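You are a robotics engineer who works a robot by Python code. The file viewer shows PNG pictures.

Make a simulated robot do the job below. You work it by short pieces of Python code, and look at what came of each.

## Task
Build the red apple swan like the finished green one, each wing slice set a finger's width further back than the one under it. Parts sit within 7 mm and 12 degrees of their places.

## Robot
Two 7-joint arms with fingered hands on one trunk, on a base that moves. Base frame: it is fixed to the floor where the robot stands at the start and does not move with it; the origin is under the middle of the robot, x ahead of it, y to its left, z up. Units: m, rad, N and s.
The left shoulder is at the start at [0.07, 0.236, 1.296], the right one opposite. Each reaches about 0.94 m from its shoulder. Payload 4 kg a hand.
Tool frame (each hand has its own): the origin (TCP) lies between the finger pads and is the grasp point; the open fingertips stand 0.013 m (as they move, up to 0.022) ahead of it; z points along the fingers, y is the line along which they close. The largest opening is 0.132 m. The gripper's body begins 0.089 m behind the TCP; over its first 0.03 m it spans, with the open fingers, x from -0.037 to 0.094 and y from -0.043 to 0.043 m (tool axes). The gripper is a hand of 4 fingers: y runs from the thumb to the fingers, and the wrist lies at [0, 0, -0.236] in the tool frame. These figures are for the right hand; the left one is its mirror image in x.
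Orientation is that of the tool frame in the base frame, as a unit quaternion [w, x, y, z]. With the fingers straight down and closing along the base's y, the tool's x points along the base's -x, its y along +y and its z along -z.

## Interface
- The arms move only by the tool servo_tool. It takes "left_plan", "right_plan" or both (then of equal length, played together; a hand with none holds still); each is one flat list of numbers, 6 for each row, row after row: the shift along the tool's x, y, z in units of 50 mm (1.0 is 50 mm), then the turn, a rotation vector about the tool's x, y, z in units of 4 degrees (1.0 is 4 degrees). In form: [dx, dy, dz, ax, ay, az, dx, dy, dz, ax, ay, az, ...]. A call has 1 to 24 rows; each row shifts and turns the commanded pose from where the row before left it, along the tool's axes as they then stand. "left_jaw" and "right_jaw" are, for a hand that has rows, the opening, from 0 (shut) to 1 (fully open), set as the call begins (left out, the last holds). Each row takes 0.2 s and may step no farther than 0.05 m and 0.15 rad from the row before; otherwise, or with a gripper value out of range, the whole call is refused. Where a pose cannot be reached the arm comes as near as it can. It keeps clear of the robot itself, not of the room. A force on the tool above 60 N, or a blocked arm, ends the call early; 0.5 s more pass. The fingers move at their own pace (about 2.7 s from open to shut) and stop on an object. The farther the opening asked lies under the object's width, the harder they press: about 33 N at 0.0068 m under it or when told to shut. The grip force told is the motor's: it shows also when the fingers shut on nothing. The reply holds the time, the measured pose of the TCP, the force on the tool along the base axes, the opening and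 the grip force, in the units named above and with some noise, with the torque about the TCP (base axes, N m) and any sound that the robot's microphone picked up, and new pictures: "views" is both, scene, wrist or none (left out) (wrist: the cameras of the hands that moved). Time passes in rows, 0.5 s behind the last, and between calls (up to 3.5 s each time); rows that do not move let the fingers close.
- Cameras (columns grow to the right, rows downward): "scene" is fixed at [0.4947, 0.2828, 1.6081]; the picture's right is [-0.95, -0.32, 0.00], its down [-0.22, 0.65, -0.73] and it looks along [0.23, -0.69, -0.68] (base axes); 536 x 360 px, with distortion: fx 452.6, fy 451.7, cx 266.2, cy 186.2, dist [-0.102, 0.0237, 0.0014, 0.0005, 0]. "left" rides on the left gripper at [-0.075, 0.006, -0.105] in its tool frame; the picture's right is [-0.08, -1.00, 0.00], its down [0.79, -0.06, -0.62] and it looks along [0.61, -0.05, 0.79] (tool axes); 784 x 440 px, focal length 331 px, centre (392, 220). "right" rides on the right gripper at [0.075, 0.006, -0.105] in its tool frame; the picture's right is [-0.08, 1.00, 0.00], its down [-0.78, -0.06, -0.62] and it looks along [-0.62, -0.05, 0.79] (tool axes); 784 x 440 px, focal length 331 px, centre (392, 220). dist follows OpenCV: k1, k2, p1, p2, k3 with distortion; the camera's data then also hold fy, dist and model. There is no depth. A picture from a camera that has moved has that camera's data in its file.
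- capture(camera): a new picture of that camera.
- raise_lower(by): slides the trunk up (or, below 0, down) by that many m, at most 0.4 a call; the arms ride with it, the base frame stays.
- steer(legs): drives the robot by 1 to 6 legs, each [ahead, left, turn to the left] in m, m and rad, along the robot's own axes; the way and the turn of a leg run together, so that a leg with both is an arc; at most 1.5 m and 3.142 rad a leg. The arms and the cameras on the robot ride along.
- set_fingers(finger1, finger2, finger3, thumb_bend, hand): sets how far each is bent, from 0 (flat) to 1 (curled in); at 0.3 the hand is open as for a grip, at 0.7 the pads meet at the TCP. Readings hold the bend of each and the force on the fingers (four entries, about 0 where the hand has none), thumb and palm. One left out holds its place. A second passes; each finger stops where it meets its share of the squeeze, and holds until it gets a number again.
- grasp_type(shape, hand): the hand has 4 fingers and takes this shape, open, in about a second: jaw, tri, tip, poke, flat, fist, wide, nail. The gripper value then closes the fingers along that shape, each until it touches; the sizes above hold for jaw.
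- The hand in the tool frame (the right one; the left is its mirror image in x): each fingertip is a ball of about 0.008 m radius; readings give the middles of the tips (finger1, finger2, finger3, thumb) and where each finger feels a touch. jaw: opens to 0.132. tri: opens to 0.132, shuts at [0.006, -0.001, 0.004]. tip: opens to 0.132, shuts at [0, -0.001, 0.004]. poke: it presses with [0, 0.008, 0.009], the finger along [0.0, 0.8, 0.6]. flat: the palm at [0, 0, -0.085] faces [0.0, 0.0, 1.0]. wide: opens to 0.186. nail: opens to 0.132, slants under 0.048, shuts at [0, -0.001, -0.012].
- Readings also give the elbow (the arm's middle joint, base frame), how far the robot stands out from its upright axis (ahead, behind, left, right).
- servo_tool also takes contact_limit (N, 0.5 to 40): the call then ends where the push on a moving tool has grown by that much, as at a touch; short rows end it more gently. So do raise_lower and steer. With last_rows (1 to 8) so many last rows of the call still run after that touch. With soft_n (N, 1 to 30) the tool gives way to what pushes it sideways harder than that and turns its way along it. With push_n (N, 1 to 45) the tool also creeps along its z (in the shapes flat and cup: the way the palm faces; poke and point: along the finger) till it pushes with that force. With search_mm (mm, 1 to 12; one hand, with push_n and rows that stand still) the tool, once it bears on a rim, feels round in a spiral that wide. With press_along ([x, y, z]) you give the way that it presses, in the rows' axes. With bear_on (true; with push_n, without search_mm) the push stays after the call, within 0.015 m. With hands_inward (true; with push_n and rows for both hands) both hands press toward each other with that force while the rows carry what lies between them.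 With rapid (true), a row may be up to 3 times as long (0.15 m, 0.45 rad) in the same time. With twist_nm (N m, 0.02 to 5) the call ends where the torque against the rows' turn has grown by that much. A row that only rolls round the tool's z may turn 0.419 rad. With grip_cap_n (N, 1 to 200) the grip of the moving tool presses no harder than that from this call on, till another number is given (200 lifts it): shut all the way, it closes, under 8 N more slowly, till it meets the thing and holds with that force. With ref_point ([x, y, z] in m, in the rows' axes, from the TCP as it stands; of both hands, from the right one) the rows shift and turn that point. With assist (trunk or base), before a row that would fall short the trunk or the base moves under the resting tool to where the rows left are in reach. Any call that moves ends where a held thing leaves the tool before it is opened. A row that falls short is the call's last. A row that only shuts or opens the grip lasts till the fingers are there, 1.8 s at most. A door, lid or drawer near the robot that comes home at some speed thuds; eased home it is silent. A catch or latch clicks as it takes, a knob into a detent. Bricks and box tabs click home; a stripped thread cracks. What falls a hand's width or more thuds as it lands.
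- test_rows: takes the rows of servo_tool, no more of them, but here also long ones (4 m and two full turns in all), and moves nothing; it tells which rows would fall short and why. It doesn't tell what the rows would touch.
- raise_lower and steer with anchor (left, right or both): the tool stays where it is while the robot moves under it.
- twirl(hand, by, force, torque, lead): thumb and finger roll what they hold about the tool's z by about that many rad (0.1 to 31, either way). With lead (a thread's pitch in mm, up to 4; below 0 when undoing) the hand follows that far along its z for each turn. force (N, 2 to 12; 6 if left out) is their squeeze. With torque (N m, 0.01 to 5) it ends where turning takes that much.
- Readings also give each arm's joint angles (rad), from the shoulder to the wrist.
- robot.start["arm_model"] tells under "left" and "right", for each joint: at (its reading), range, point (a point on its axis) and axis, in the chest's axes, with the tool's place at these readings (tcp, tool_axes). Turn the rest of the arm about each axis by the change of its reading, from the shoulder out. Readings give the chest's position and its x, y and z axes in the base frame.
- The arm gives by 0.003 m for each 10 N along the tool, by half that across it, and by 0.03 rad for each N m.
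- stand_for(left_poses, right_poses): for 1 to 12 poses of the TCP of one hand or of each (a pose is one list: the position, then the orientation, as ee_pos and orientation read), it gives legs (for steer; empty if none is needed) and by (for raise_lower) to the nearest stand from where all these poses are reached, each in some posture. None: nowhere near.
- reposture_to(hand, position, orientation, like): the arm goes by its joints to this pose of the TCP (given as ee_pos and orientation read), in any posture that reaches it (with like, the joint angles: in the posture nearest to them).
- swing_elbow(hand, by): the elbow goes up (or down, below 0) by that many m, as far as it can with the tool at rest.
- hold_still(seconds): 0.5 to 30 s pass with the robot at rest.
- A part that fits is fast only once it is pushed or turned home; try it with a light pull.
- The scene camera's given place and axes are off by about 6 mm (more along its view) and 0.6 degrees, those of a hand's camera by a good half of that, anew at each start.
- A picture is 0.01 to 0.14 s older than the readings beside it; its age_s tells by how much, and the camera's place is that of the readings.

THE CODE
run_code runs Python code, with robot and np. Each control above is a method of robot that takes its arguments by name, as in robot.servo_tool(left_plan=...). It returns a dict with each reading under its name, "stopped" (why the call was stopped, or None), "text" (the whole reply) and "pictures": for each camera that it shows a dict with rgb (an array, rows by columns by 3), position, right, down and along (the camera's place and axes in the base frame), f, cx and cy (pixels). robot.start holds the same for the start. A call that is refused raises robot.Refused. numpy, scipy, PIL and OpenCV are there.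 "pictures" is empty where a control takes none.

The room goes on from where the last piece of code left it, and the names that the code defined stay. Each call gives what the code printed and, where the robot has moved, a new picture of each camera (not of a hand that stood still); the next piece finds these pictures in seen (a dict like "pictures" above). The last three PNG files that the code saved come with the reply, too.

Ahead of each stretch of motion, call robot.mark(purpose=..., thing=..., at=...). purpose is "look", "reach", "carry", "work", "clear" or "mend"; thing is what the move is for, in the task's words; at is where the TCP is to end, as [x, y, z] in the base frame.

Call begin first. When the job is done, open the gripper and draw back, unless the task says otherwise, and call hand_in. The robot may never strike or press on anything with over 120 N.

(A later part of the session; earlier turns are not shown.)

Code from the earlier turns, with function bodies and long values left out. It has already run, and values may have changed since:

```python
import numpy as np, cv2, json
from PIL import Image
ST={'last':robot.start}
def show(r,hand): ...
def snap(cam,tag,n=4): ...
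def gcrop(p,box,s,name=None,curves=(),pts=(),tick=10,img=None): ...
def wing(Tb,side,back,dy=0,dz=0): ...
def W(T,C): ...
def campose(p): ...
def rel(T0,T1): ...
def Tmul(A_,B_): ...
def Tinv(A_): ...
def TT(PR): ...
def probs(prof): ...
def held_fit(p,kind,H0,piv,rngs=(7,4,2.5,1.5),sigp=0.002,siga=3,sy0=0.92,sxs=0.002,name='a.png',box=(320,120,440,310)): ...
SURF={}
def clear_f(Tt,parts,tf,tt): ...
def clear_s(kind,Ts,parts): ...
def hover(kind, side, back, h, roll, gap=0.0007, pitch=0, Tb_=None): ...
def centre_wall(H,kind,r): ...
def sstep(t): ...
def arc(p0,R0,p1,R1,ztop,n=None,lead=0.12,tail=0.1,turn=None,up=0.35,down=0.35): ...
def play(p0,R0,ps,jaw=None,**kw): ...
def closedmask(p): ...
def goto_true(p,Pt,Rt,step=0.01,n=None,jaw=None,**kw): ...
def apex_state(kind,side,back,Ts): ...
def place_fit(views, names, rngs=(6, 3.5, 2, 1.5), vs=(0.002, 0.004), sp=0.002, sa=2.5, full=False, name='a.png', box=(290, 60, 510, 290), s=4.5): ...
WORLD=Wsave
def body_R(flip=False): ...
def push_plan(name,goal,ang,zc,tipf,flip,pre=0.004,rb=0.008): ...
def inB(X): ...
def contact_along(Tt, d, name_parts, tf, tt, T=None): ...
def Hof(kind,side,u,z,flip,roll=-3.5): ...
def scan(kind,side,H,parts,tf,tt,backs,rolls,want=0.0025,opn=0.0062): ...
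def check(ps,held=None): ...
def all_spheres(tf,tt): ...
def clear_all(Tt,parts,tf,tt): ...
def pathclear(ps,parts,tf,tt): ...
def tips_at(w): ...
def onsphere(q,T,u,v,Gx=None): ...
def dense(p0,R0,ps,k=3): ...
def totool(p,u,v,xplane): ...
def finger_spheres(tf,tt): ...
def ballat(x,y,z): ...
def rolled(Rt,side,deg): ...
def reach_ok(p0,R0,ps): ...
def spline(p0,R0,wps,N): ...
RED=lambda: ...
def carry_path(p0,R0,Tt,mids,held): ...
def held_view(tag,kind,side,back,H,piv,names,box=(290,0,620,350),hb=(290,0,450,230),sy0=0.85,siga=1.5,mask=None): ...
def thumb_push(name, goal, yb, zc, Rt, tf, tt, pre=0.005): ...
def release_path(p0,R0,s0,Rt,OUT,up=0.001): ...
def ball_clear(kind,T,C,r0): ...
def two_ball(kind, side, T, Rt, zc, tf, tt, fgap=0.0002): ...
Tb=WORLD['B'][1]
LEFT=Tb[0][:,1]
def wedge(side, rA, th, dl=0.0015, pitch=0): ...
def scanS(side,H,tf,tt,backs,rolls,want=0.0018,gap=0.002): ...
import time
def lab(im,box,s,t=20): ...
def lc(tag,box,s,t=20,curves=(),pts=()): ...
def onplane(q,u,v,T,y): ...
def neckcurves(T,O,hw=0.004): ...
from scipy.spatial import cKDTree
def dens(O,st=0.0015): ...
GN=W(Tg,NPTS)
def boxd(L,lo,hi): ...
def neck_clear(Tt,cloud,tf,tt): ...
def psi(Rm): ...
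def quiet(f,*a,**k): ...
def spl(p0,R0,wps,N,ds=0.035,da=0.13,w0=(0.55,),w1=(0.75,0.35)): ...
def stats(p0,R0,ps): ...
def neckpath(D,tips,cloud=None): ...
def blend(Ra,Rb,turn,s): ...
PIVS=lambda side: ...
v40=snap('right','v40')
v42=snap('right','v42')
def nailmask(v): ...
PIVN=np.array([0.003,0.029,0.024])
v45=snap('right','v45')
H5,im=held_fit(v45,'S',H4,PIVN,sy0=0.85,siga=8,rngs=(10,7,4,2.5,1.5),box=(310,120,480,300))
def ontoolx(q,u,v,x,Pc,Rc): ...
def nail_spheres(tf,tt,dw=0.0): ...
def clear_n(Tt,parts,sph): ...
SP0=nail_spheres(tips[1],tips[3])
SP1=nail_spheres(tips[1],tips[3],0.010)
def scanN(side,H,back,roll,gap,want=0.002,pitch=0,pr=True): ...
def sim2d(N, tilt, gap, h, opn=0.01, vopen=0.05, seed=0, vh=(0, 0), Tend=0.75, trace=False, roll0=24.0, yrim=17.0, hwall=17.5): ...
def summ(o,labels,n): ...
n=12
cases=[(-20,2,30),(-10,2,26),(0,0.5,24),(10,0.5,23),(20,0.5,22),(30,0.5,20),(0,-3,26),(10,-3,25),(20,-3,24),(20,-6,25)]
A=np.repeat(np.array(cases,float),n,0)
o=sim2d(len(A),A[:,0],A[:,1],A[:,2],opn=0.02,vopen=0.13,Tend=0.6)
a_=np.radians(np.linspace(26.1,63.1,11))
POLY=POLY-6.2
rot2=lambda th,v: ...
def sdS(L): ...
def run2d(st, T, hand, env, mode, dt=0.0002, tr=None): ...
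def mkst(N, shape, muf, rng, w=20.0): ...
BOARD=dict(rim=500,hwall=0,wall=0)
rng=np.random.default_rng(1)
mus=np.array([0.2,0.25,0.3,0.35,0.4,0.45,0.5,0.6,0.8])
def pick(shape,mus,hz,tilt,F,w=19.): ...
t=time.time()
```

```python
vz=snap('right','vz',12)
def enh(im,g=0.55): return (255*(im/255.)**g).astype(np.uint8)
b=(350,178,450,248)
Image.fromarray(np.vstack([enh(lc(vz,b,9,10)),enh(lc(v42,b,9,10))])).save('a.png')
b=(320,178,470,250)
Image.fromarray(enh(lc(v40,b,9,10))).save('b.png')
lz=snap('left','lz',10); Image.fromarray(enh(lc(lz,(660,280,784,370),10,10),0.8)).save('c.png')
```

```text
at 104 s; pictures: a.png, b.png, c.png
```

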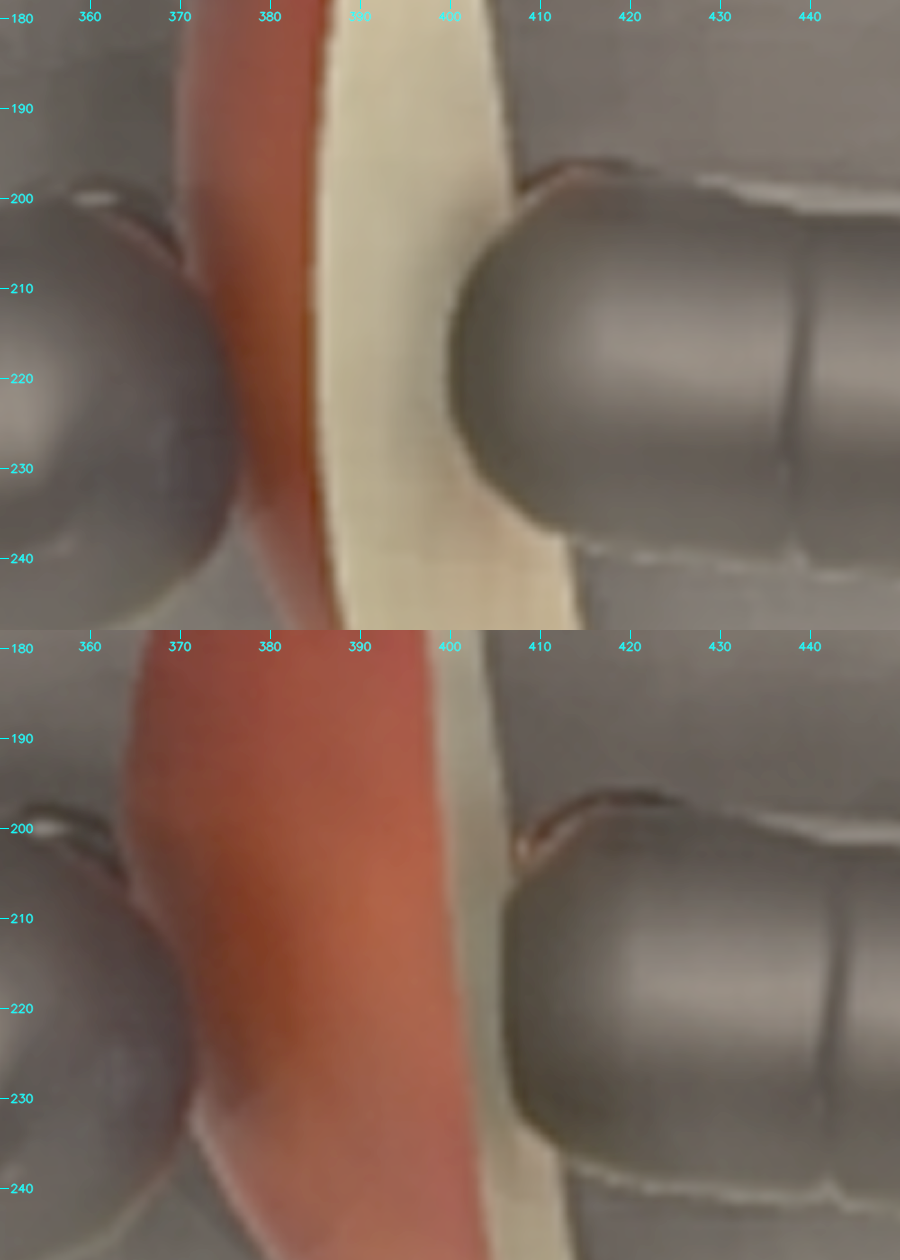

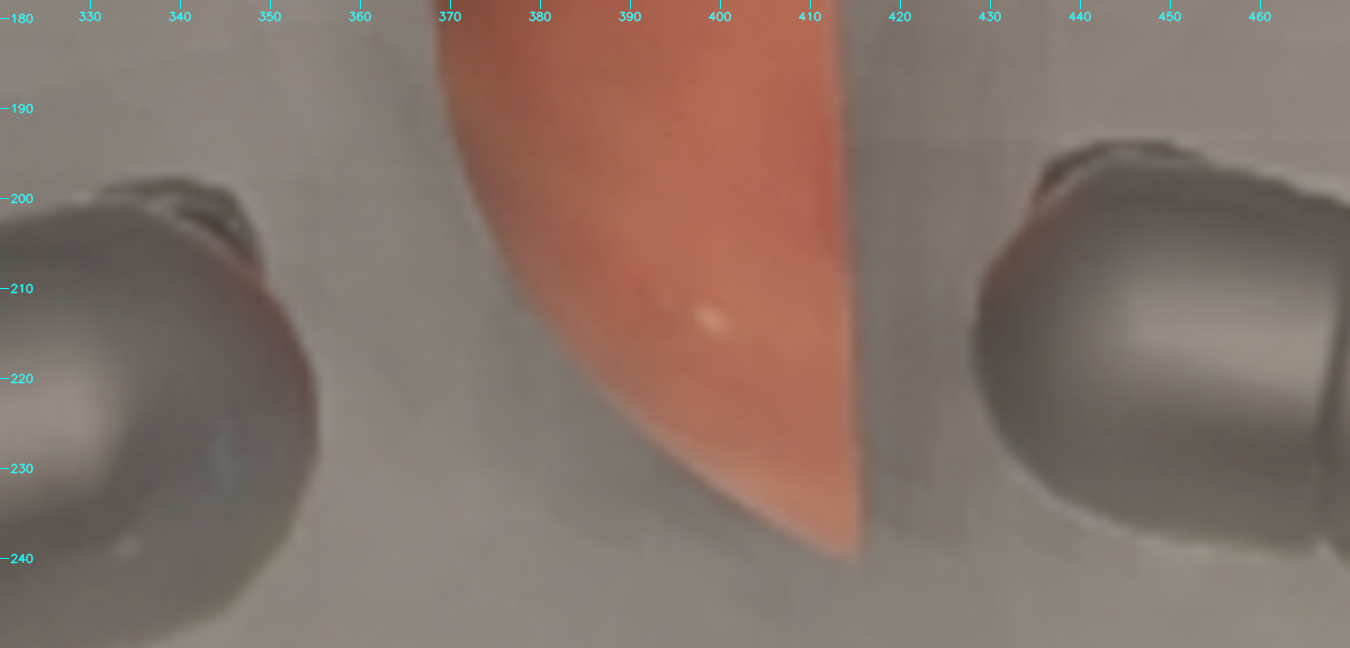

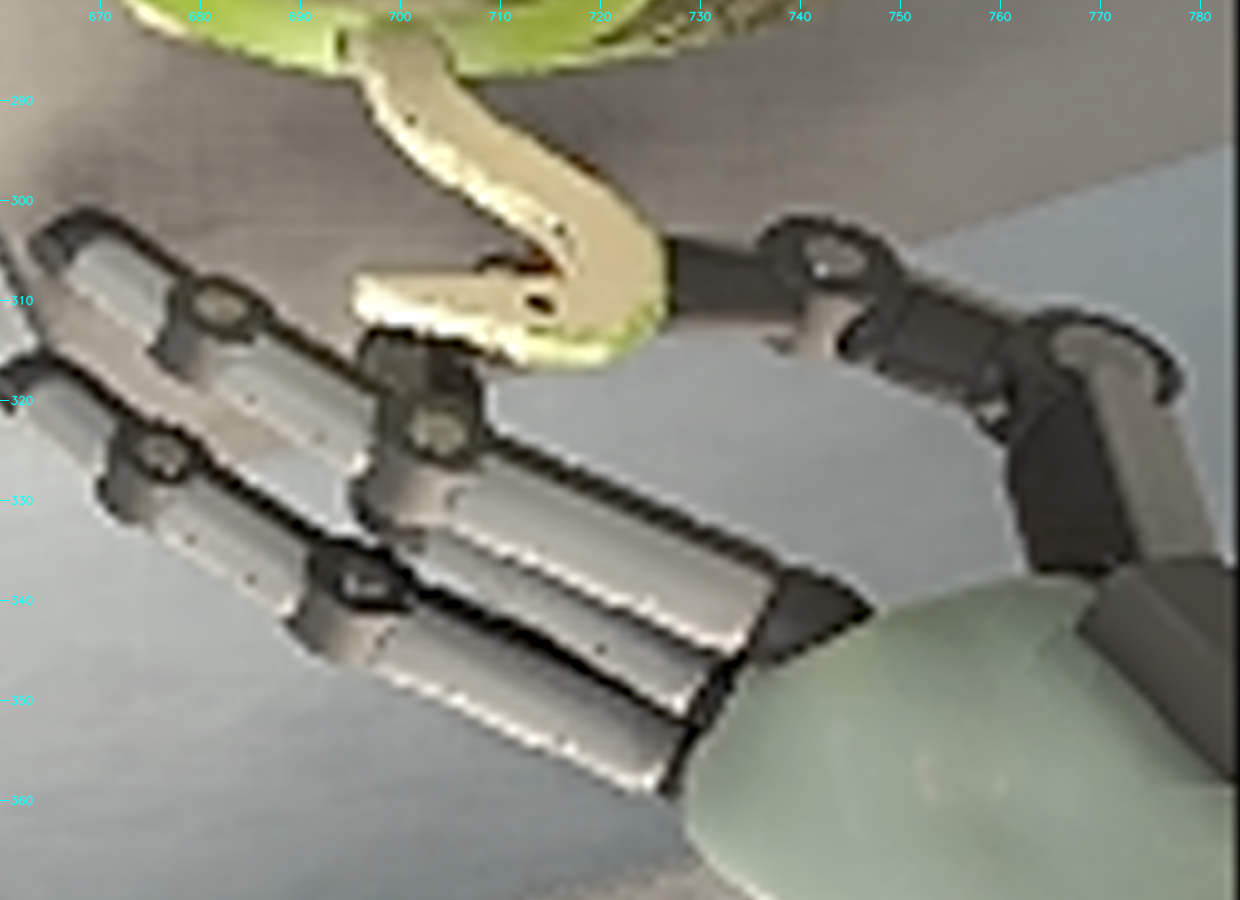

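```python
def held_state(N,rng,tilt,gap,h,roll0=24.):
    st=mkst(N,'nail',rng.uniform(0.32,0.5,N),rng,w=7.0); st['mum']=rng.uniform(0.25,0.7,N)
    tl=np.radians(tilt); th=-(np.radians(roll0)+tl); apex=np.stack([gap,h],1); st['th']=th; st['pos']=apex+rot2(th,np.tile([6.2,6.2],(N,1)))
    F0=np.array([-1.9,6.2])+rng.normal(0,0.3,(N,2)); hp=apex+rot2(-tl,F0+[8+3.5,0]); st['Fm']=np.full(N,3.3); return st,hp,tl
def trial(cases,n,follow=0.5,opn=14,seed=0,eh=1.0,eg=0.8,push=0.):
    rng=np.random.default_rng(seed); A=np.repeat(np.array(cases,float),n,0); N=len(A)
    g=A[:,1]+rng.normal(0,eg,N); h=A[:,2]+rng.normal(0,eh,N)
    st,hp,tl=held_state(N,rng,A[:,0],g,h+4); env=dict(rim=17+rng.normal(0,0.4,N),hwall=17.5)
    s1=run2d(st,0.3,lambda t:(hp-[0,np.clip((t-0.08)*25,0,4)],tl),env,('close',3.3)); hp2=hp-[0,4]; d=rot2(-tl,np.tile([-1.,0],(N,1)))
    s2=run2d(s1,0.6,lambda t:(hp2+d*follow*min(t*50,opn),tl),env,('open',opn,50))
    if push: s2=run2d(s2,0.55,lambda t:(hp2+d*follow*opn+[-min(t*20,push),0],tl),env,('open',0,50))
    ro=-np.degrees(s2['th']); flat=(np.abs(ro)<4)&~s2['lost']; lad=~flat&~s2['lost']&(s2['apex'][:,0]<0.6); lean=~flat&~lad&~s2['lost']
    for i,c in enumerate(cases):
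        s=slice(i*n,(i+1)*n); print(c,'held roll %.0f'%np.median(-np.degrees(s1['th'][s])),'flat %.2f ladder %.2f other %.2f lost %.2f'%(flat[s].mean(),lad[s].mean(),lean[s].mean(),s2['lost'][s].mean()),'ladder roll',np.round(np.median(ro[s][lad[s]])) if lad[s].any() else '-','other',np.sort(ro[s][lean[s]]).round()[::3],'gap',np.round(np.median(s2['apex'][s,0][flat[s]]),1) if flat[s].any() else '-')
    return s1,s2
cases=[(20,4,17.5),(25,4.5,17),(30,5,17),(35,5,17),(30,3.5,18.5),(30,6,16)]
t=time.time()
for fo in (0,0.5): print('follow',fo); s1,s2=trial(cases,20,follow=fo)
print(time.time()-t)
```

```text
follow 0
(20, 4, 17.5) held roll 45 flat 0.65 ladder 0.35 other 0.00 lost 0.00 ladder roll 33.0 other [] gap 4.5
(25, 4.5, 17) held roll 50 flat 0.50 ladder 0.50 other 0.00 lost 0.00 ladder roll 36.0 other [] gap 6.5
(30, 5, 17) held roll 55 flat 0.40 ladder 0.50 other 0.10 lost 0.00 ladder roll 33.0 other [6.] gap 5.9
(35, 5, 17) held roll 60 flat 0.15 ladder 0.65 other 0.20 lost 0.00 ladder roll 41.0 other [ 6. 80.] gap 5.1
(30, 3.5, 18.5) held roll 55 flat 0.10 ladder 0.90 other 0.00 lost 0.00 ladder roll 44.0 other [] gap 2.6
(30, 6, 16) held roll 55 flat 0.10 ladder 0.40 other 0.50 lost 0.00 ladder roll 33.0 other [ 5.  7. 11. 54.] gap 6.3
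follow 0.5
(20, 4, 17.5) held roll 45 flat 0.25 ladder 0.70 other 0.05 lost 0.00 ladder roll 48.0 other [66.] gap 2.5
(25, 4.5, 17) held roll 50 flat 0.25 ladder 0.75 other 0.00 lost 0.00 ladder roll 46.0 other [] gap 1.0
(30, 5, 17) held roll 55 flat 0.25 ladder 0.75 other 0.00 lost 0.00 ladder roll 50.0 other [] gap 1.4
(35, 5, 17) held roll 60 flat 0.20 ladder 0.80 other 0.00 lost 0.00 ladder roll 47.0 other [] gap 1.0
(30, 3.5, 18.5) held roll 55 flat 0.05 ladder 0.95 other 0.00 lost 0.00 ladder roll 57.0 other [] gap 2.0
(30, 6, 16) held roll 55 flat 0.55 ladder 0.45 other 0.00 lost 0.00 ladder roll 37.0 other [] gap 2.4
22.689261198043823
at 104 s; pictures: none, as the robot has not moved
```

```python
gM=0.0013
feas=[]
for roll in (34,39,44,49):
    for gap in (4,5.5,7):
        for h in np.arange(0.010,0.03,0.00025):
            Ts=hover('S',-1,0.0385,h,roll,gap=gap*1e-3+gM); Tt=Tmul(Ts,Tinv(H5))
            c1=clear_n(Tt,RED(),SP0); c2=clear_n(Tt,RED(),SP1)
            if min(c1[0],c2[0])>=0.0009: break
        print(roll,gap,round(h*1e3,2),c1,c2,'slice',round(clear_s('S',Ts,RED())*1e3,1)); feas.append((roll-24,gap,round(h*1e3,2)))
s1,s2=trial(feas,20,follow=0,eh=1.0,eg=0.8)
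print('2 mm too high'); s1,s2=trial([(a,b,c+2) for a,b,c in feas],14,follow=0,eh=0.5,eg=0.8)
```

```text
34 4 21.0 (0.0015, 'Mf:18') (0.0011, 'Mf:17') slice 3.8
34 5.5 20.25 (0.0014, 'Mf:18') (0.0009, 'Mf:17') slice 5.3
34 7 20.5 (0.0023, 'Mf:18') (0.001, 'Mf:18') slice 6.7
39 4 20.25 (0.0014, 'Mf:18') (0.0009, 'Mf:17') slice 3.8
39 5.5 19.75 (0.0015, 'Mf:18') (0.001, 'Mf:17') slice 5.3
39 7 19.5 (0.002, 'Mf:18') (0.0011, 'Mf:18') slice 6.7
44 4 19.75 (0.0015, 'Mf:18') (0.001, 'Mf:17') slice 3.8
44 5.5 19.0 (0.0014, 'Mf:18') (0.0009, 'Mf:17') slice 5.2
44 7 18.5 (0.0016, 'Mf:18') (0.001, 'Mf:17') slice 5.0
49 4 19.25 (0.0015, 'Mf:17') (0.0009, 'Mf:16') slice 3.8
49 5.5 18.5 (0.0015, 'Mf:18') (0.001, 'Mf:17') slice 3.8
49 7 17.75 (0.0015, 'Mf:18') (0.0009, 'Mf:17') slice 3.1
(10, 4, np.float64(21.0)) held roll 35 flat 0.40 ladder 0.35 other 0.25 lost 0.00 ladder roll 40.0 other [76. 78.] gap 2.7
(10, 5.5, np.float64(20.25)) held roll 35 flat 0.40 ladder 0.00 other 0.50 lost 0.10 ladder roll - other [33. 47. 76. 79.] gap 6.7
(10, 7, np.float64(20.5)) held roll 35 flat 0.10 ladder 0.00 other 0.25 lost 0.65 ladder roll - other [41. 75.] gap 8.6
(15, 4, np.float64(20.25)) held roll 41 flat 0.55 ladder 0.20 other 0.20 lost 0.05 ladder roll 39.0 other [35. 79.] gap 3.9
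(15, 5.5, np.float64(19.75)) held roll 40 flat 0.45 ladder 0.15 other 0.40 lost 0.00 ladder roll 35.0 other [34. 48. 79.] gap 7.5
(15, 7, np.float64(19.5)) held roll 40 flat 0.30 ladder 0.05 other 0.50 lost 0.15 ladder roll 26.0 other [37. 43. 44. 80.] gap 4.7
(20, 4, np.float64(19.75)) held roll 45 flat 0.50 ladder 0.45 other 0.05 lost 0.00 ladder roll 43.0 other [23.] gap 4.0
(20, 5.5, np.float64(19.0)) held roll 46 flat 0.35 ladder 0.45 other 0.20 lost 0.00 ladder roll 34.0 other [25. 35.] gap 4.4
(20, 7, np.float64(18.5)) held roll 46 flat 0.15 ladder 0.05 other 0.80 lost 0.00 ladder roll 32.0 other [21. 31. 36. 42. 44. 51.] gap 6.9
(25, 4, np.float64(19.25)) held roll 51 flat 0.45 ladder 0.55 other 0.00 lost 0.00 ladder roll 42.0 other [] gap 2.8
(25, 5.5, np.float64(18.5)) held roll 50 flat 0.55 ladder 0.35 other 0.10 lost 0.00 ladder roll 33.0 other [32.] gap 5.9
(25, 7, np.float64(17.75)) held roll 49 flat 0.45 ladder 0.10 other 0.45 lost 0.00 ladder roll 31.0 other [ 6. 39. 43.] gap 8.5
2 mm too high
(10, 4, np.float64(23.0)) held roll 36 flat 0.43 ladder 0.36 other 0.14 lost 0.07 ladder roll 39.0 other [81.] gap 2.1
(10, 5.5, np.float64(22.25)) held roll 36 flat 0.29 ladder 0.21 other 0.21 lost 0.29 ladder roll 34.0 other [77.] gap 7.1
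(10, 7, np.float64(22.5)) held roll 36 flat 0.21 ladder 0.00 other 0.29 lost 0.50 ladder roll - other [77. 80.] gap 7.9
(15, 4, np.float64(22.25)) held roll 40 flat 0.64 ladder 0.29 other 0.07 lost 0.00 ladder roll 32.0 other [45.] gap 3.5
(15, 5.5, np.float64(21.75)) held roll 40 flat 0.57 ladder 0.14 other 0.29 lost 0.00 ladder roll 36.0 other [38. 81.] gap 7.5
(15, 7, np.float64(21.5)) held roll 39 flat 0.14 ladder 0.14 other 0.50 lost 0.21 ladder roll 30.0 other [42. 45. 81.] gap 8.9
(20, 4, np.float64(21.75)) held roll 45 flat 0.43 ladder 0.43 other 0.14 lost 0.00 ladder roll 44.0 other [35.] gap 2.4
(20, 5.5, np.float64(21.0)) held roll 45 flat 0.71 ladder 0.29 other 0.00 lost 0.00 ladder roll 37.0 other [] gap 4.4
(20, 7, np.float64(20.5)) held roll 46 flat 0.14 ladder 0.14 other 0.64 lost 0.07 ladder roll 32.0 other [30. 34. 48.] gap 6.8
(25, 4, np.float64(21.25)) held roll 51 flat 0.36 ladder 0.57 other 0.07 lost 0.00 ladder roll 42.0 other [33.] gap 2.5
(25, 5.5, np.float64(20.5)) held roll 50 flat 0.64 ladder 0.21 other 0.14 lost 0.00 ladder roll 43.0 other [80.] gap 5.2
(25, 7, np.float64(19.75)) held roll 49 flat 0.43 ladder 0.14 other 0.43 lost 0.00 ladder roll 37.0 other [26. 37.] gap 7.1
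at 104 s; pictures: none, as the robot has not moved
```

```python
def cloud_clear(Tt,cloud,sph,H=None):
    L=(cloud-Tt[1])@Tt[0]; C,rr=sph; tr_=cKDTree(L)
    d1=(tr_.query(C)[0]-rr).min(); d2=boxd(L,np.array([-0.04,-0.046,-0.25]),np.array([0.094,0.046,-0.087]))
    d3=tr_.query(W(H,SURF['S'][::40]))[0].min() if H is not None else 1
    return d1*1e3,d2*1e3,d3*1e3
RN0=np.array([0.636,-0.215,0.0]); a_=np.linspace(0,2*np.pi,24); RNC=np.array([[0.639+0.03*np.cos(x),-0.213+0.03*np.sin(x),z] for x in a_ for z in np.arange(0.84,0.91,0.008)])
def gate(p0,R0,ps,sph,H=None,parts=None,pr=True):
    D=dense(p0,R0,ps); parts=WORLD if parts is None else parts; stats(p0,R0,ps)
    g=np.array([cloud_clear(TT(x),GN,sph,H) for x in D]).min(0); rn=np.array([cloud_clear(TT(x),RNC,sph,H) for x in D]).min(0) if RNC is not None else [999]
    c=[clear_n(TT(x),parts,sph) for x in D]; s=[round(float(clear_s('S',Tmul(TT(x),H),parts))*1e3,1) for x in D[2::3]] if H is not None else [99]
    low=min((W(TT(x),sph[0])[:,2]-sph[1]).min() for x in D)-Tb[1][2]; ok=reach_ok(p0,R0,ps)
    print('green neck',g.round(0),'red neck',np.round(rn,0),'hand-parts',[(round(a*1e3,1),b) for a,b in c[2::3] if a<0.015],'min',min(c,key=lambda x:x[0]),'slice-parts',s,'board %.1f'%(low*1e3),'reach',ok)
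    return dict(neck=min(g.min(),min(rn)),hand=min(a for a,b in c)*1e3,sl=min(s),ok=ok)
S2T=WORLD.pop('S2') if 'S2' in WORLD else S2T
v45['mask']=nailmask(v45); v45['extra']={'_held':('S',Tmul(TT(campose(v45)),H5))}
place_fit(v45,[],name=None)
p0,R0=v45['true']
Trel=Tmul(hover('S',-1,0.0385,0.0195,49,gap=0.0037+gM),Tinv(H5)); Ph=Trel[1]+[0,0,0.011]-LEFT*0.002; Rh=Trel[0]; print(Trel[1],psi(Rh))
bl=blend(R0,Rh,psi(Rh)-psi(R0),0)
wps=[(p0+[0.008,-0.002,0.03],bl(0.0,0.05)),(np.array([0.57,-0.555,0.90]),bl(0.3,0.4)),(np.array([0.628,-0.49,0.905]),bl(0.7,0.8)),(np.array([0.622,-0.41,0.902]),bl(0.95,1)),(Ph,Rh,1.5)]
ps=spl(p0,R0,wps,None,ds=0.028); gt=gate(p0,R0,ps,SP0,H5)
```

```text
[('v45', 'G', 7, 0.64), ('v45', 'gL1', 14, 0.19), ('v45', 'gM1', 41, 0.15), ('v45', 'gS1', 51, 0.1), ('v45', 'gL-1', 1, 0.74), ('v45', 'gM-1', 8, 0.05), ('v45', 'gS-1', 18, 0.28), ('v45', 'S1', 66, 0.19)]
v45 true-ee [-1.5358 -2.85    0.8657]
[ 0.5994 -0.373   0.8644] 66.05163476173733
rows 13 max 0.03 0.067
green neck [ 5. 61. 70.] red neck [ 97. 108.  97.] hand-parts [(11.6, 'Mf:17')] min (0.0116, 'Mf:17') slice-parts [48.1, 51.7, 47.0, 43.9, 43.4, 47.2, 48.5, 42.9, 39.8, 39.9, 42.4, 20.7, 10.3] board 4.3 reach True
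at 104 s; pictures: scene
```

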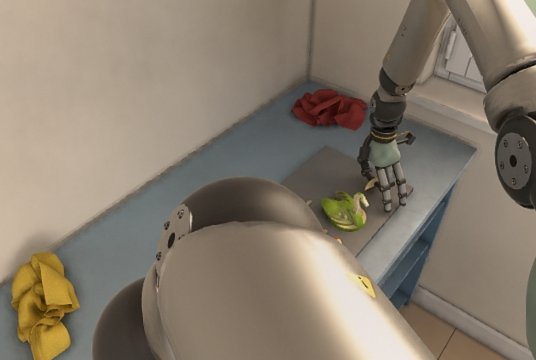

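```python
wps=[(p0+[0.010,-0.004,0.03],bl(0.0,0.08)),(np.array([0.585,-0.558,0.908]),bl(0.3,0.6)),(np.array([0.642,-0.485,0.917]),bl(0.7,0.95)),(np.array([0.628,-0.405,0.905]),bl(0.95,1)),(Ph,Rh,1.6)]
ps=spl(p0,R0,wps,None,ds=0.028); gt=gate(p0,R0,ps,SP0,H5)
if gt['neck']>15 and gt['hand']>8 and gt['sl']>7 and gt['ok']:
    robot.mark(purpose='carry',thing='small red wing slice',at=[float(x) for x in Trel[1]])
    r=play(p0,R0,ps); print(r['right_fingertips'],r.get('right_touch'),r['right_joint angles'])
    v46=snap('right','v46'); v46['mask']=nailmask(v46)
    H6,im=held_fit(v46,'S',H5,PIVN,sy0=0.85,siga=3,sigp=0.001,box=(310,120,480,300),name='b.png'); print(rel(H5,H6))
    v46['extra']={'_held':('S',Tmul(TT(campose(v46)),H6))}
    new=place_fit(v46,['Mf'],sp=0.0006,sa=0.6,box=(300,100,560,400),s=3.6)
```

```text
rows 14 max 0.0299 0.074
green neck [24. 61. 70.] red neck [ 97. 108.  97.] hand-parts [(11.6, 'Mf:17')] min (0.0116, 'Mf:17') slice-parts [48.1, 52.6, 51.3, 52.3, 55.8, 59.8, 63.8, 62.9, 55.6, 49.1, 46.4, 42.6, 20.7, 10.3] board 4.1 reach True
t 107.0 stop None pos [ 0.6036 -0.3703  0.8755] q [-0.15  -0.524  0.824  0.155] F [-0.8, 0.0, -0.2] w 0.0076 gf 5.5 ff [0.1, 3.7, 0.0, 0.0, 3.1, 0.0]
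  err mm [2.304  3.46   0.1356] deg [ 0.164  -0.2109 -0.0797] bend [0.23, 0.73, 0.22, 0.9] tips [0.0003, 0.0099, -0.0111] [0.001, -0.0148, -0.0129]
[[0.0227, 0.0821, 0.0007], [0.0003, 0.0099, -0.0111], [-0.0231, 0.0815, 0.0022], [0.001, -0.0148, -0.0129]] [None, [-0.0007, 0.0053, -0.0073], None, [-0.0018, -0.0083, -0.0073]] [-0.721, 2.154, -0.396, 1.758, -0.55, 0.641, -0.298]
x=-0.0003(0.0008), y=0.0001(0.0005), z=0.0003(0.0007), a=0.4744(0.8153), b=-0.3709(2.0768), c=0.4031(0.3603), sx=1.0000(0.0020), sy=0.8281(0.0193)
[('v46', 'it', 32, 0.1)]
tips [[3.5, 14.7, 24.0], [6.3, 36.4, 35.7]] rot in tool [ 0.5178  0.1336 -0.4891]
(array([0.1003, 0.3144, 0.051 ]), array([ 0.4744, -0.3709,  0.4031]))
Mfx=-0.0003(0.0001), Mfy=0.0000(0.0002), Mfc=0.2037(0.3603)
[('v46', 'B', 36, 0.19), ('v46', 'G', 13, 0.24), ('v46', 'gL-1', 10, 0.19), ('v46', 'gM-1', 24, 0.29), ('v46', 'gS-1', 10, 0.48), ('v46', 'S1', 85, 0.2), ('v46', 'Lf', 13, 0.27), ('v46', 'Ln', 32, 0.17), ('v46', 'Mn', 63, 0.1), ('v46', 'Mf', 32, 0.1)]
v46 true-ee [-0.742  -2.7891  0.0271]
M side -1: back 25.3 (nominal 24), gap 1.4, up -0.0, roll out -0.0, nose down -0.0, nose out -0.8
at 107 s; pictures: scene, right, b.png, a.png
```

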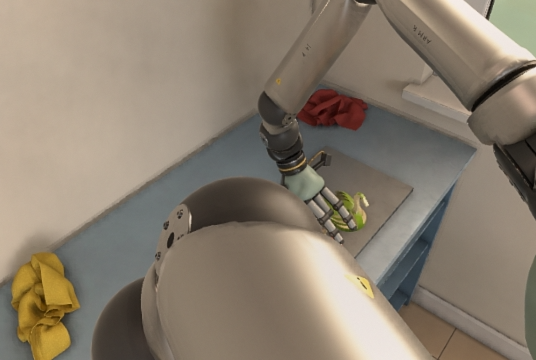

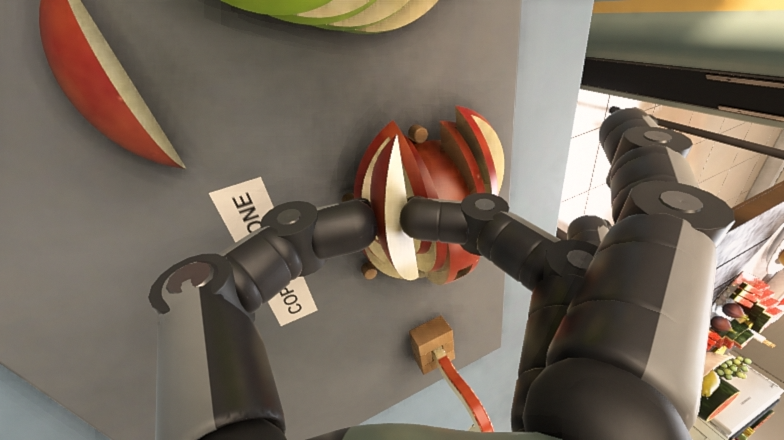

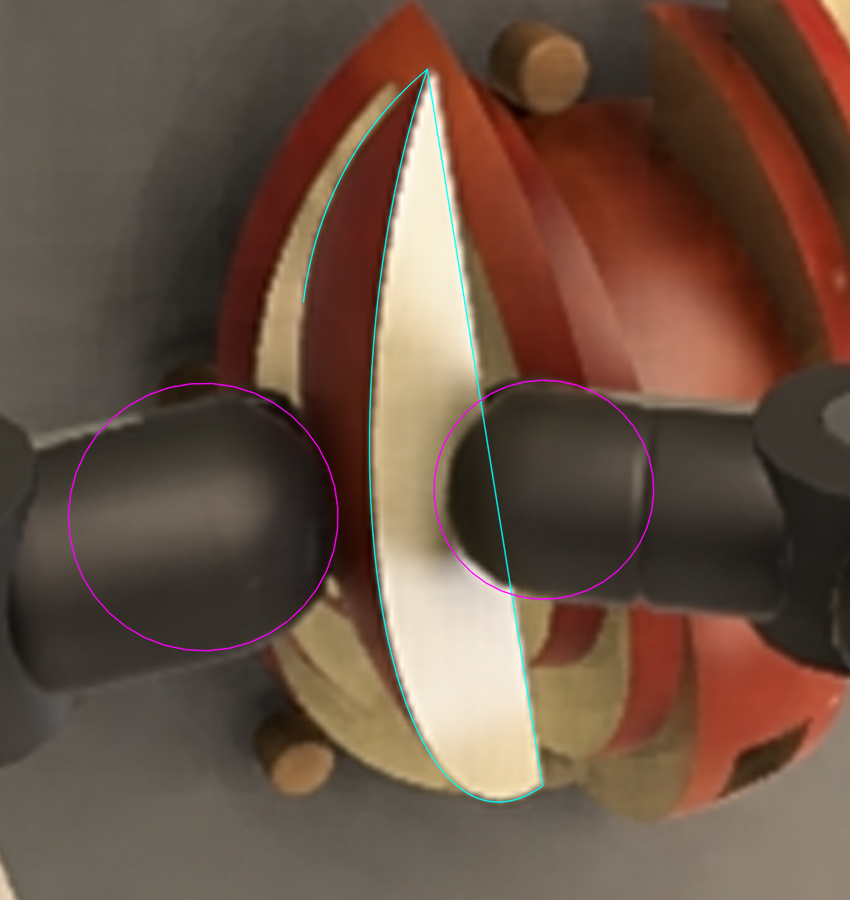

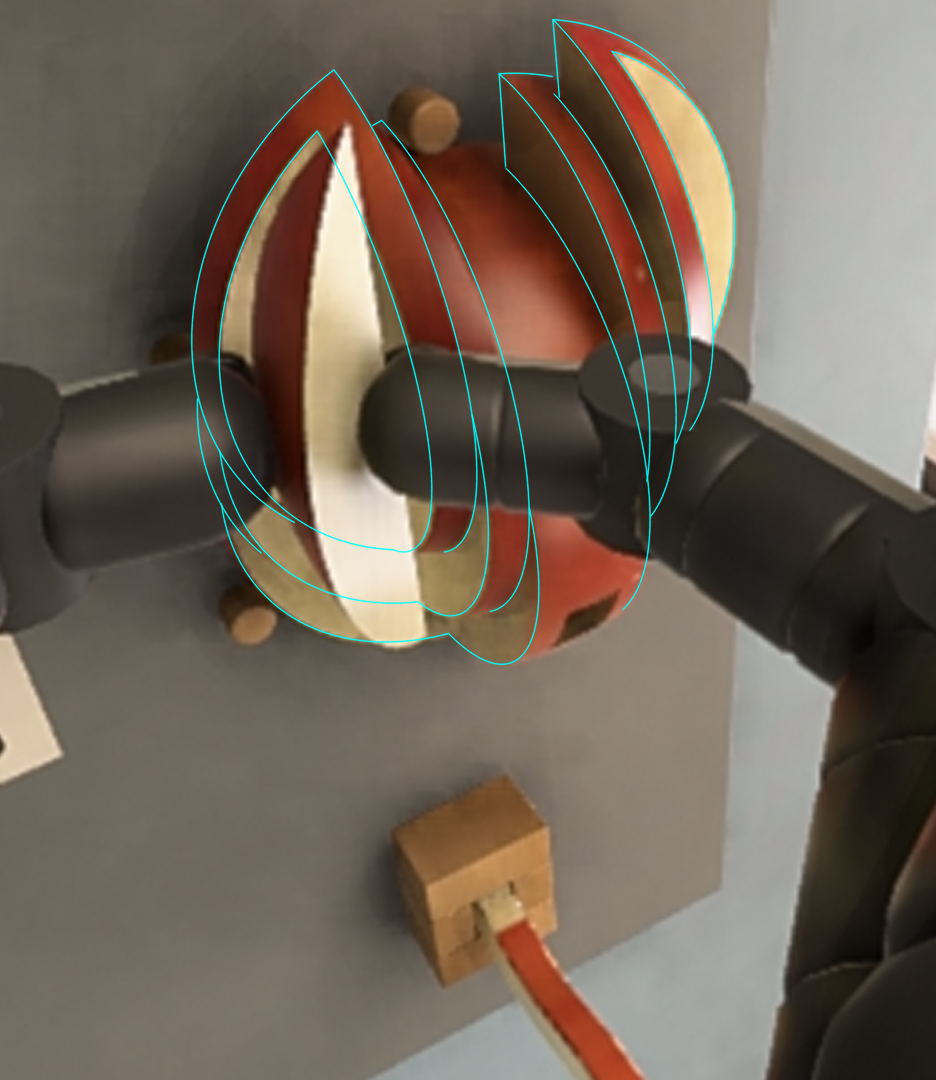

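```python
WORLD.update(new)
Trel=Tmul(hover('S',-1,0.0378,0.0197,49,gap=0.0037+gM),Tinv(H5)); pt,Rt_=v46['true']
print('move',Tb[0].T@(Trel[1]-pt)*1e3,clear_n(Trel,RED(),SP0),clear_n(Trel,RED(),SP1),clear_s('S',Tmul(Trel,H5),RED()))
if clear_n(Trel,RED(),SP0)[0]>0.001:
    r=goto_true(v46,Trel[1],Trel[0],n=4); print(r.get('right_touch'))
    v47=snap('right','v47'); v47['mask']=nailmask(v47); v47['extra']={'_held':('S',Tmul(TT(campose(v47)),H5))}
    new=place_fit(v47,['Mf'],sp=0.0004,sa=0.5,box=(300,100,560,400),s=3.6)
    Tt=TT(v47['true']); apex_state('S',-1,0.036,Tmul(Tt,H5)); print(clear_n(Tt,RED(),SP0),clear_n(Tt,RED(),SP1),clear_s('S',Tmul(Tt,H5),RED()))
```

```text
move [ -0.4943   3.2097 -10.9627] (0.0014, 'Mf:17') (0.0009, 'Mf:16') 0.003406319412087768
t 108.1 stop None pos [ 0.5997 -0.3699  0.8645] q [-0.156 -0.523  0.824  0.153] F [0.2, -1.1, -0.3] w 0.0069 gf 5.2 ff [0.0, 4.3, 0.1, 0.1, 3.7, 0.0]
  rows 4 step err mm [-0.731  -0.3103 -0.0373] tips [0.0003, 0.0099, -0.0111] [0.001, -0.0148, -0.0129]
[None, [-0.0011, 0.0035, -0.0071], None, [-0.0008, -0.0072, -0.007]]
Mfx=0.0000(0.0001), Mfy=-0.0001(0.0001), Mfc=0.1720(0.2399)
[('v47', 'B', 46, 0.25), ('v47', 'G', 11, 0.37), ('v47', 'gL-1', 10, 0.26), ('v47', 'gM-1', 26, 0.19), ('v47', 'gS-1', 12, 0.43), ('v47', 'S1', 87, 0.21), ('v47', 'Lf', 21, 0.21), ('v47', 'Ln', 27, 0.18), ('v47', 'Mn', 58, 0.09), ('v47', 'Mf', 35, 0.22)]
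v47 true-ee [-0.2058 -2.5938 -0.4741]
M side -1: back 25.4 (nominal 24), gap 1.3, up -0.0, roll out -0.0, nose down -0.0, nose out -1.0
S side -1: back 38.0 (nominal 36), gap 4.9, up 19.2, roll out 48.9, nose down -0.2, nose out 0.3
(0.001, 'Mf:17') (0.0004, 'Mf:16') 0.003250520772908931
at 108 s; pictures: scene, right, a.png
```

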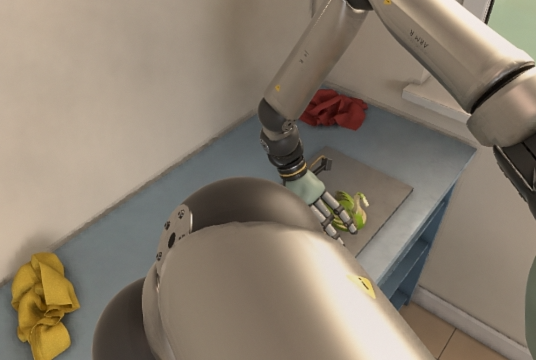

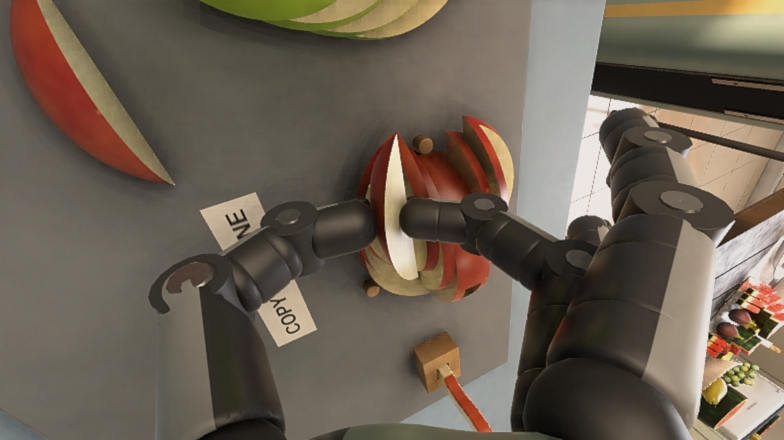

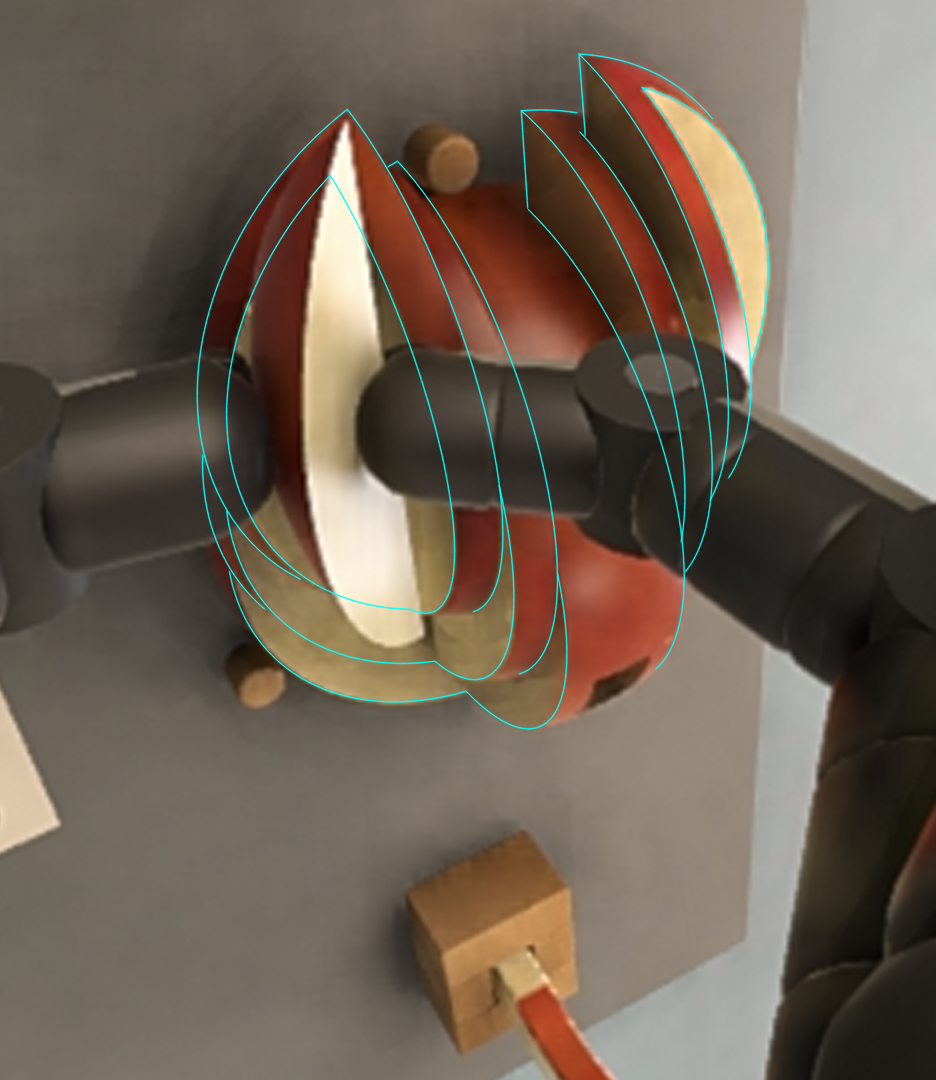

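```python
r=robot.servo_tool(right_plan=[0.]*6*3,right_jaw=0.020/0.132); ST['last']=r; show(r,'right'); print(r['right_fingertips'],r.get('right_touch'))
if 'sound' in r['text'] or 'heard' in r['text']: print(r['text'])
v48=snap('right','v48'); v48['mask']=nailmask(v48)
gcrop(v48,(300,90,540,330),4.6,'a.png')
l48=snap('left','l48'); gcrop(l48,(640,190,760,300),8,'b.png')
```

```text
t 109.9 stop None pos [ 0.5996 -0.37    0.8646] q [-0.156 -0.523  0.824  0.153] F [0.2, 0.0, 0.4] w 0.0202 gf 0.1 ff [0.0, 0.1, 0.0, 0.0, 0.1, 0.0]
[[0.0231, 0.1017, -0.0122], [-0.0005, 0.0186, -0.011], [-0.0228, 0.1012, -0.011], [0.0, -0.0202, -0.0126]] None
at 110 s; pictures: scene, right, a.png, b.png
```

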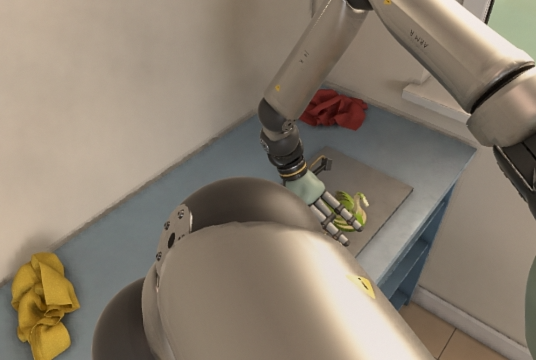

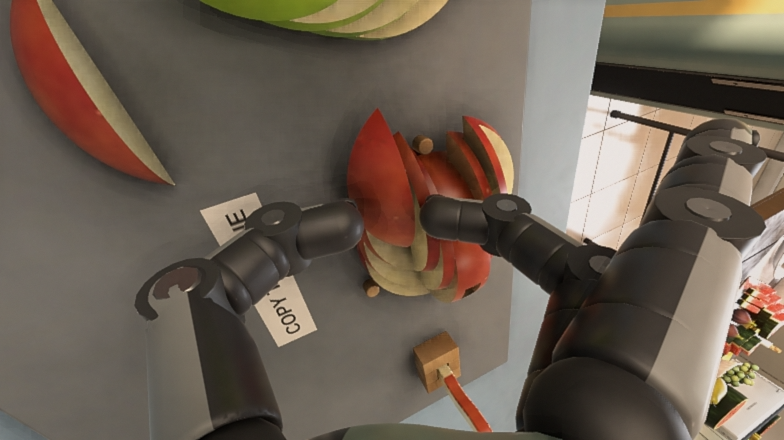

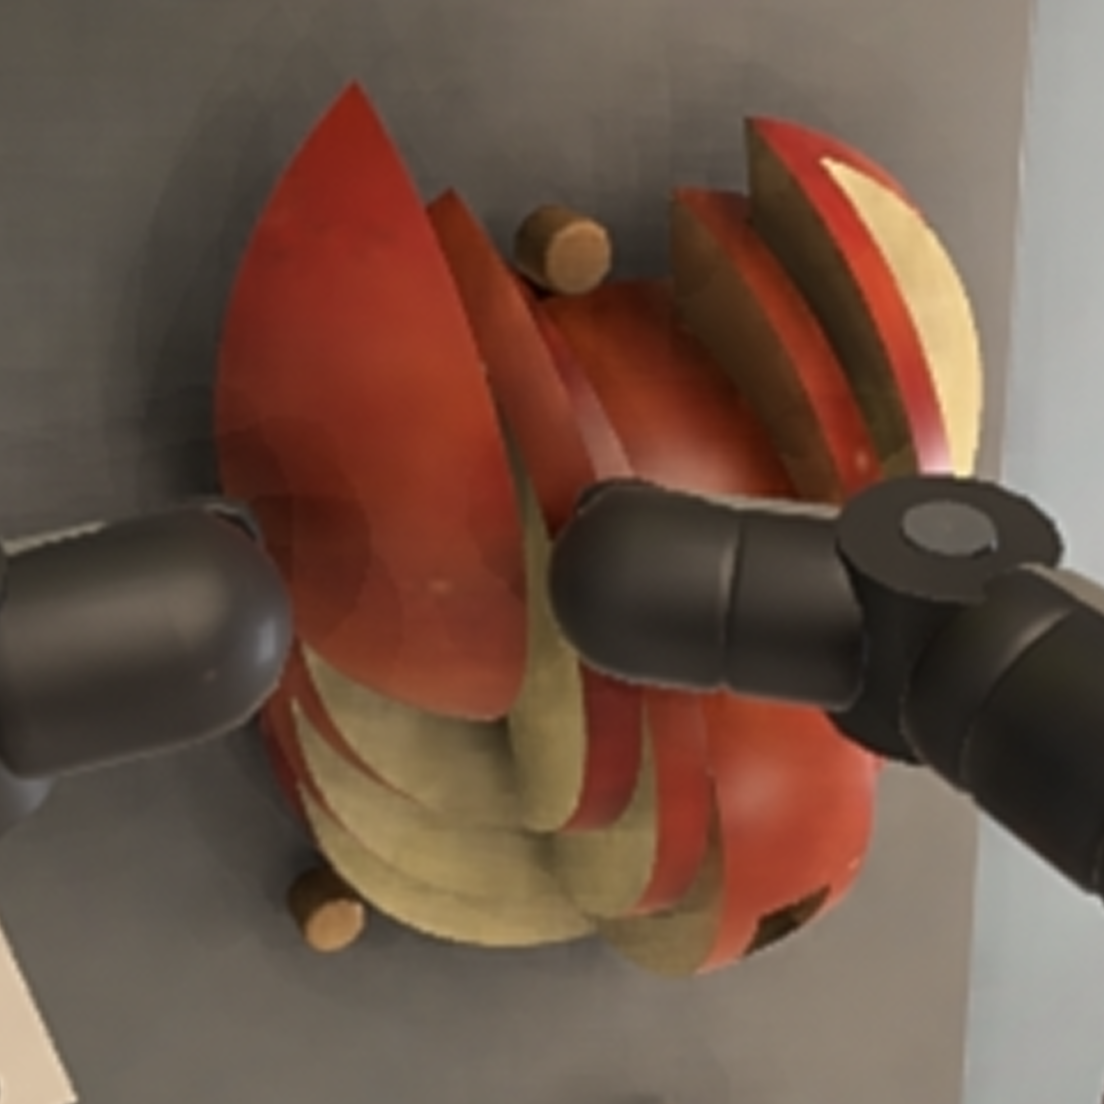

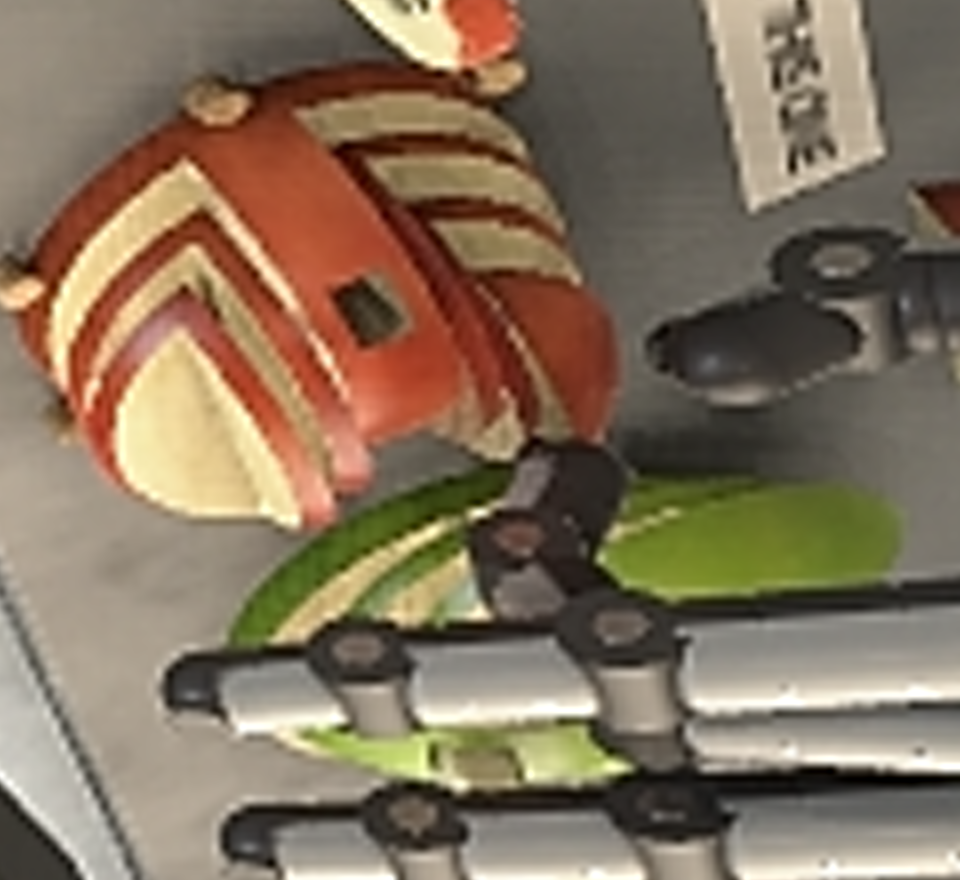

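```python
best=None
for bk,gp in ((0.040,0.004),(0.041,0.006)):
    WORLD['Sf']=('S',wing(Tb,-1,bk,gp))
    new=place_fit(v48,['Sf','Mf'],rngs=(9,6,3.5,2,1.5),sp=0.002,sa=3,box=(320,90,540,320),s=4.8,full=False)
WORLD.update(new)
new2=place_fit(v48,['Sf'],sp=0.001,sa=3,full=True,name='b.png',box=(320,90,540,320),s=4.8)
```

```text
Sfx=0.0028(0.0001), Sfy=0.0004(0.0001), Sfc=0.5547(0.1905), Mfx=-0.0001(0.0002), Mfy=-0.0006(0.0001), Mfc=-0.4188(0.2851)
[('v48', 'B', 45, 0.24), ('v48', 'G', 11, 0.31), ('v48', 'gL-1', 8, 0.27), ('v48', 'gM-1', 26, 0.26), ('v48', 'gS-1', 12, 0.44), ('v48', 'S1', 87, 0.16), ('v48', 'Lf', 24, 0.24), ('v48', 'Ln', 27, 0.16), ('v48', 'Mn', 58, 0.1), ('v48', 'Mf', 35, 0.2), ('v48', 'Sf', 52, 0.08)]
v48 true-ee [-0.166  -2.5813 -0.5424]
S side -1: back 42.8 (nominal 36), gap 4.4, up -0.0, roll out -0.0, nose down -0.0, nose out -0.6
M side -1: back 25.2 (nominal 24), gap 0.8, up -0.0, roll out -0.0, nose down -0.0, nose out -0.4
Sfx=0.0018(0.0001), Sfy=-0.0016(0.0001), Sfc=0.5536(0.1904), Mfx=-0.0001(0.0002), Mfy=-0.0006(0.0001), Mfc=-0.4120(0.2849)
[('v48', 'B', 45, 0.24), ('v48', 'G', 11, 0.32), ('v48', 'gL-1', 8, 0.27), ('v48', 'gM-1', 26, 0.26), ('v48', 'gS-1', 12, 0.43), ('v48', 'S1', 87, 0.17), ('v48', 'Lf', 24, 0.24), ('v48', 'Ln', 27, 0.16), ('v48', 'Mn', 58, 0.1), ('v48', 'Mf', 34, 0.19), ('v48', 'Sf', 52, 0.08)]
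v48 true-ee [-0.1651 -2.5832 -0.5442]
S side -1: back 42.8 (nominal 36), gap 4.4, up -0.0, roll out -0.0, nose down -0.0, nose out -0.6
M side -1: back 25.2 (nominal 24), gap 0.8, up -0.0, roll out -0.0, nose down -0.0, nose out -0.4
Sfx=0.0000(0.0002), Sfy=-0.0000(0.0002), Sfz=-0.0000(0.0006), Sfa=-0.1602(0.5590), Sfb=0.1287(0.7658), Sfc=-0.0014(0.2602)
[('v48', 'B', 45, 0.24), ('v48', 'G', 11, 0.33), ('v48', 'gL-1', 8, 0.27), ('v48', 'gM-1', 26, 0.26), ('v48', 'gS-1', 12, 0.43), ('v48', 'S1', 87, 0.17), ('v48', 'Lf', 24, 0.24), ('v48', 'Ln', 27, 0.16), ('v48', 'Mn', 58, 0.1), ('v48', 'Mf', 34, 0.19), ('v48', 'Sf', 52, 0.08)]
v48 true-ee [-0.1646 -2.5844 -0.5469]
S side -1: back 42.8 (nominal 36), gap 4.4, up -0.0, roll out 0.2, nose down -0.1, nose out -0.6
at 110 s; pictures: a.png, b.png
```

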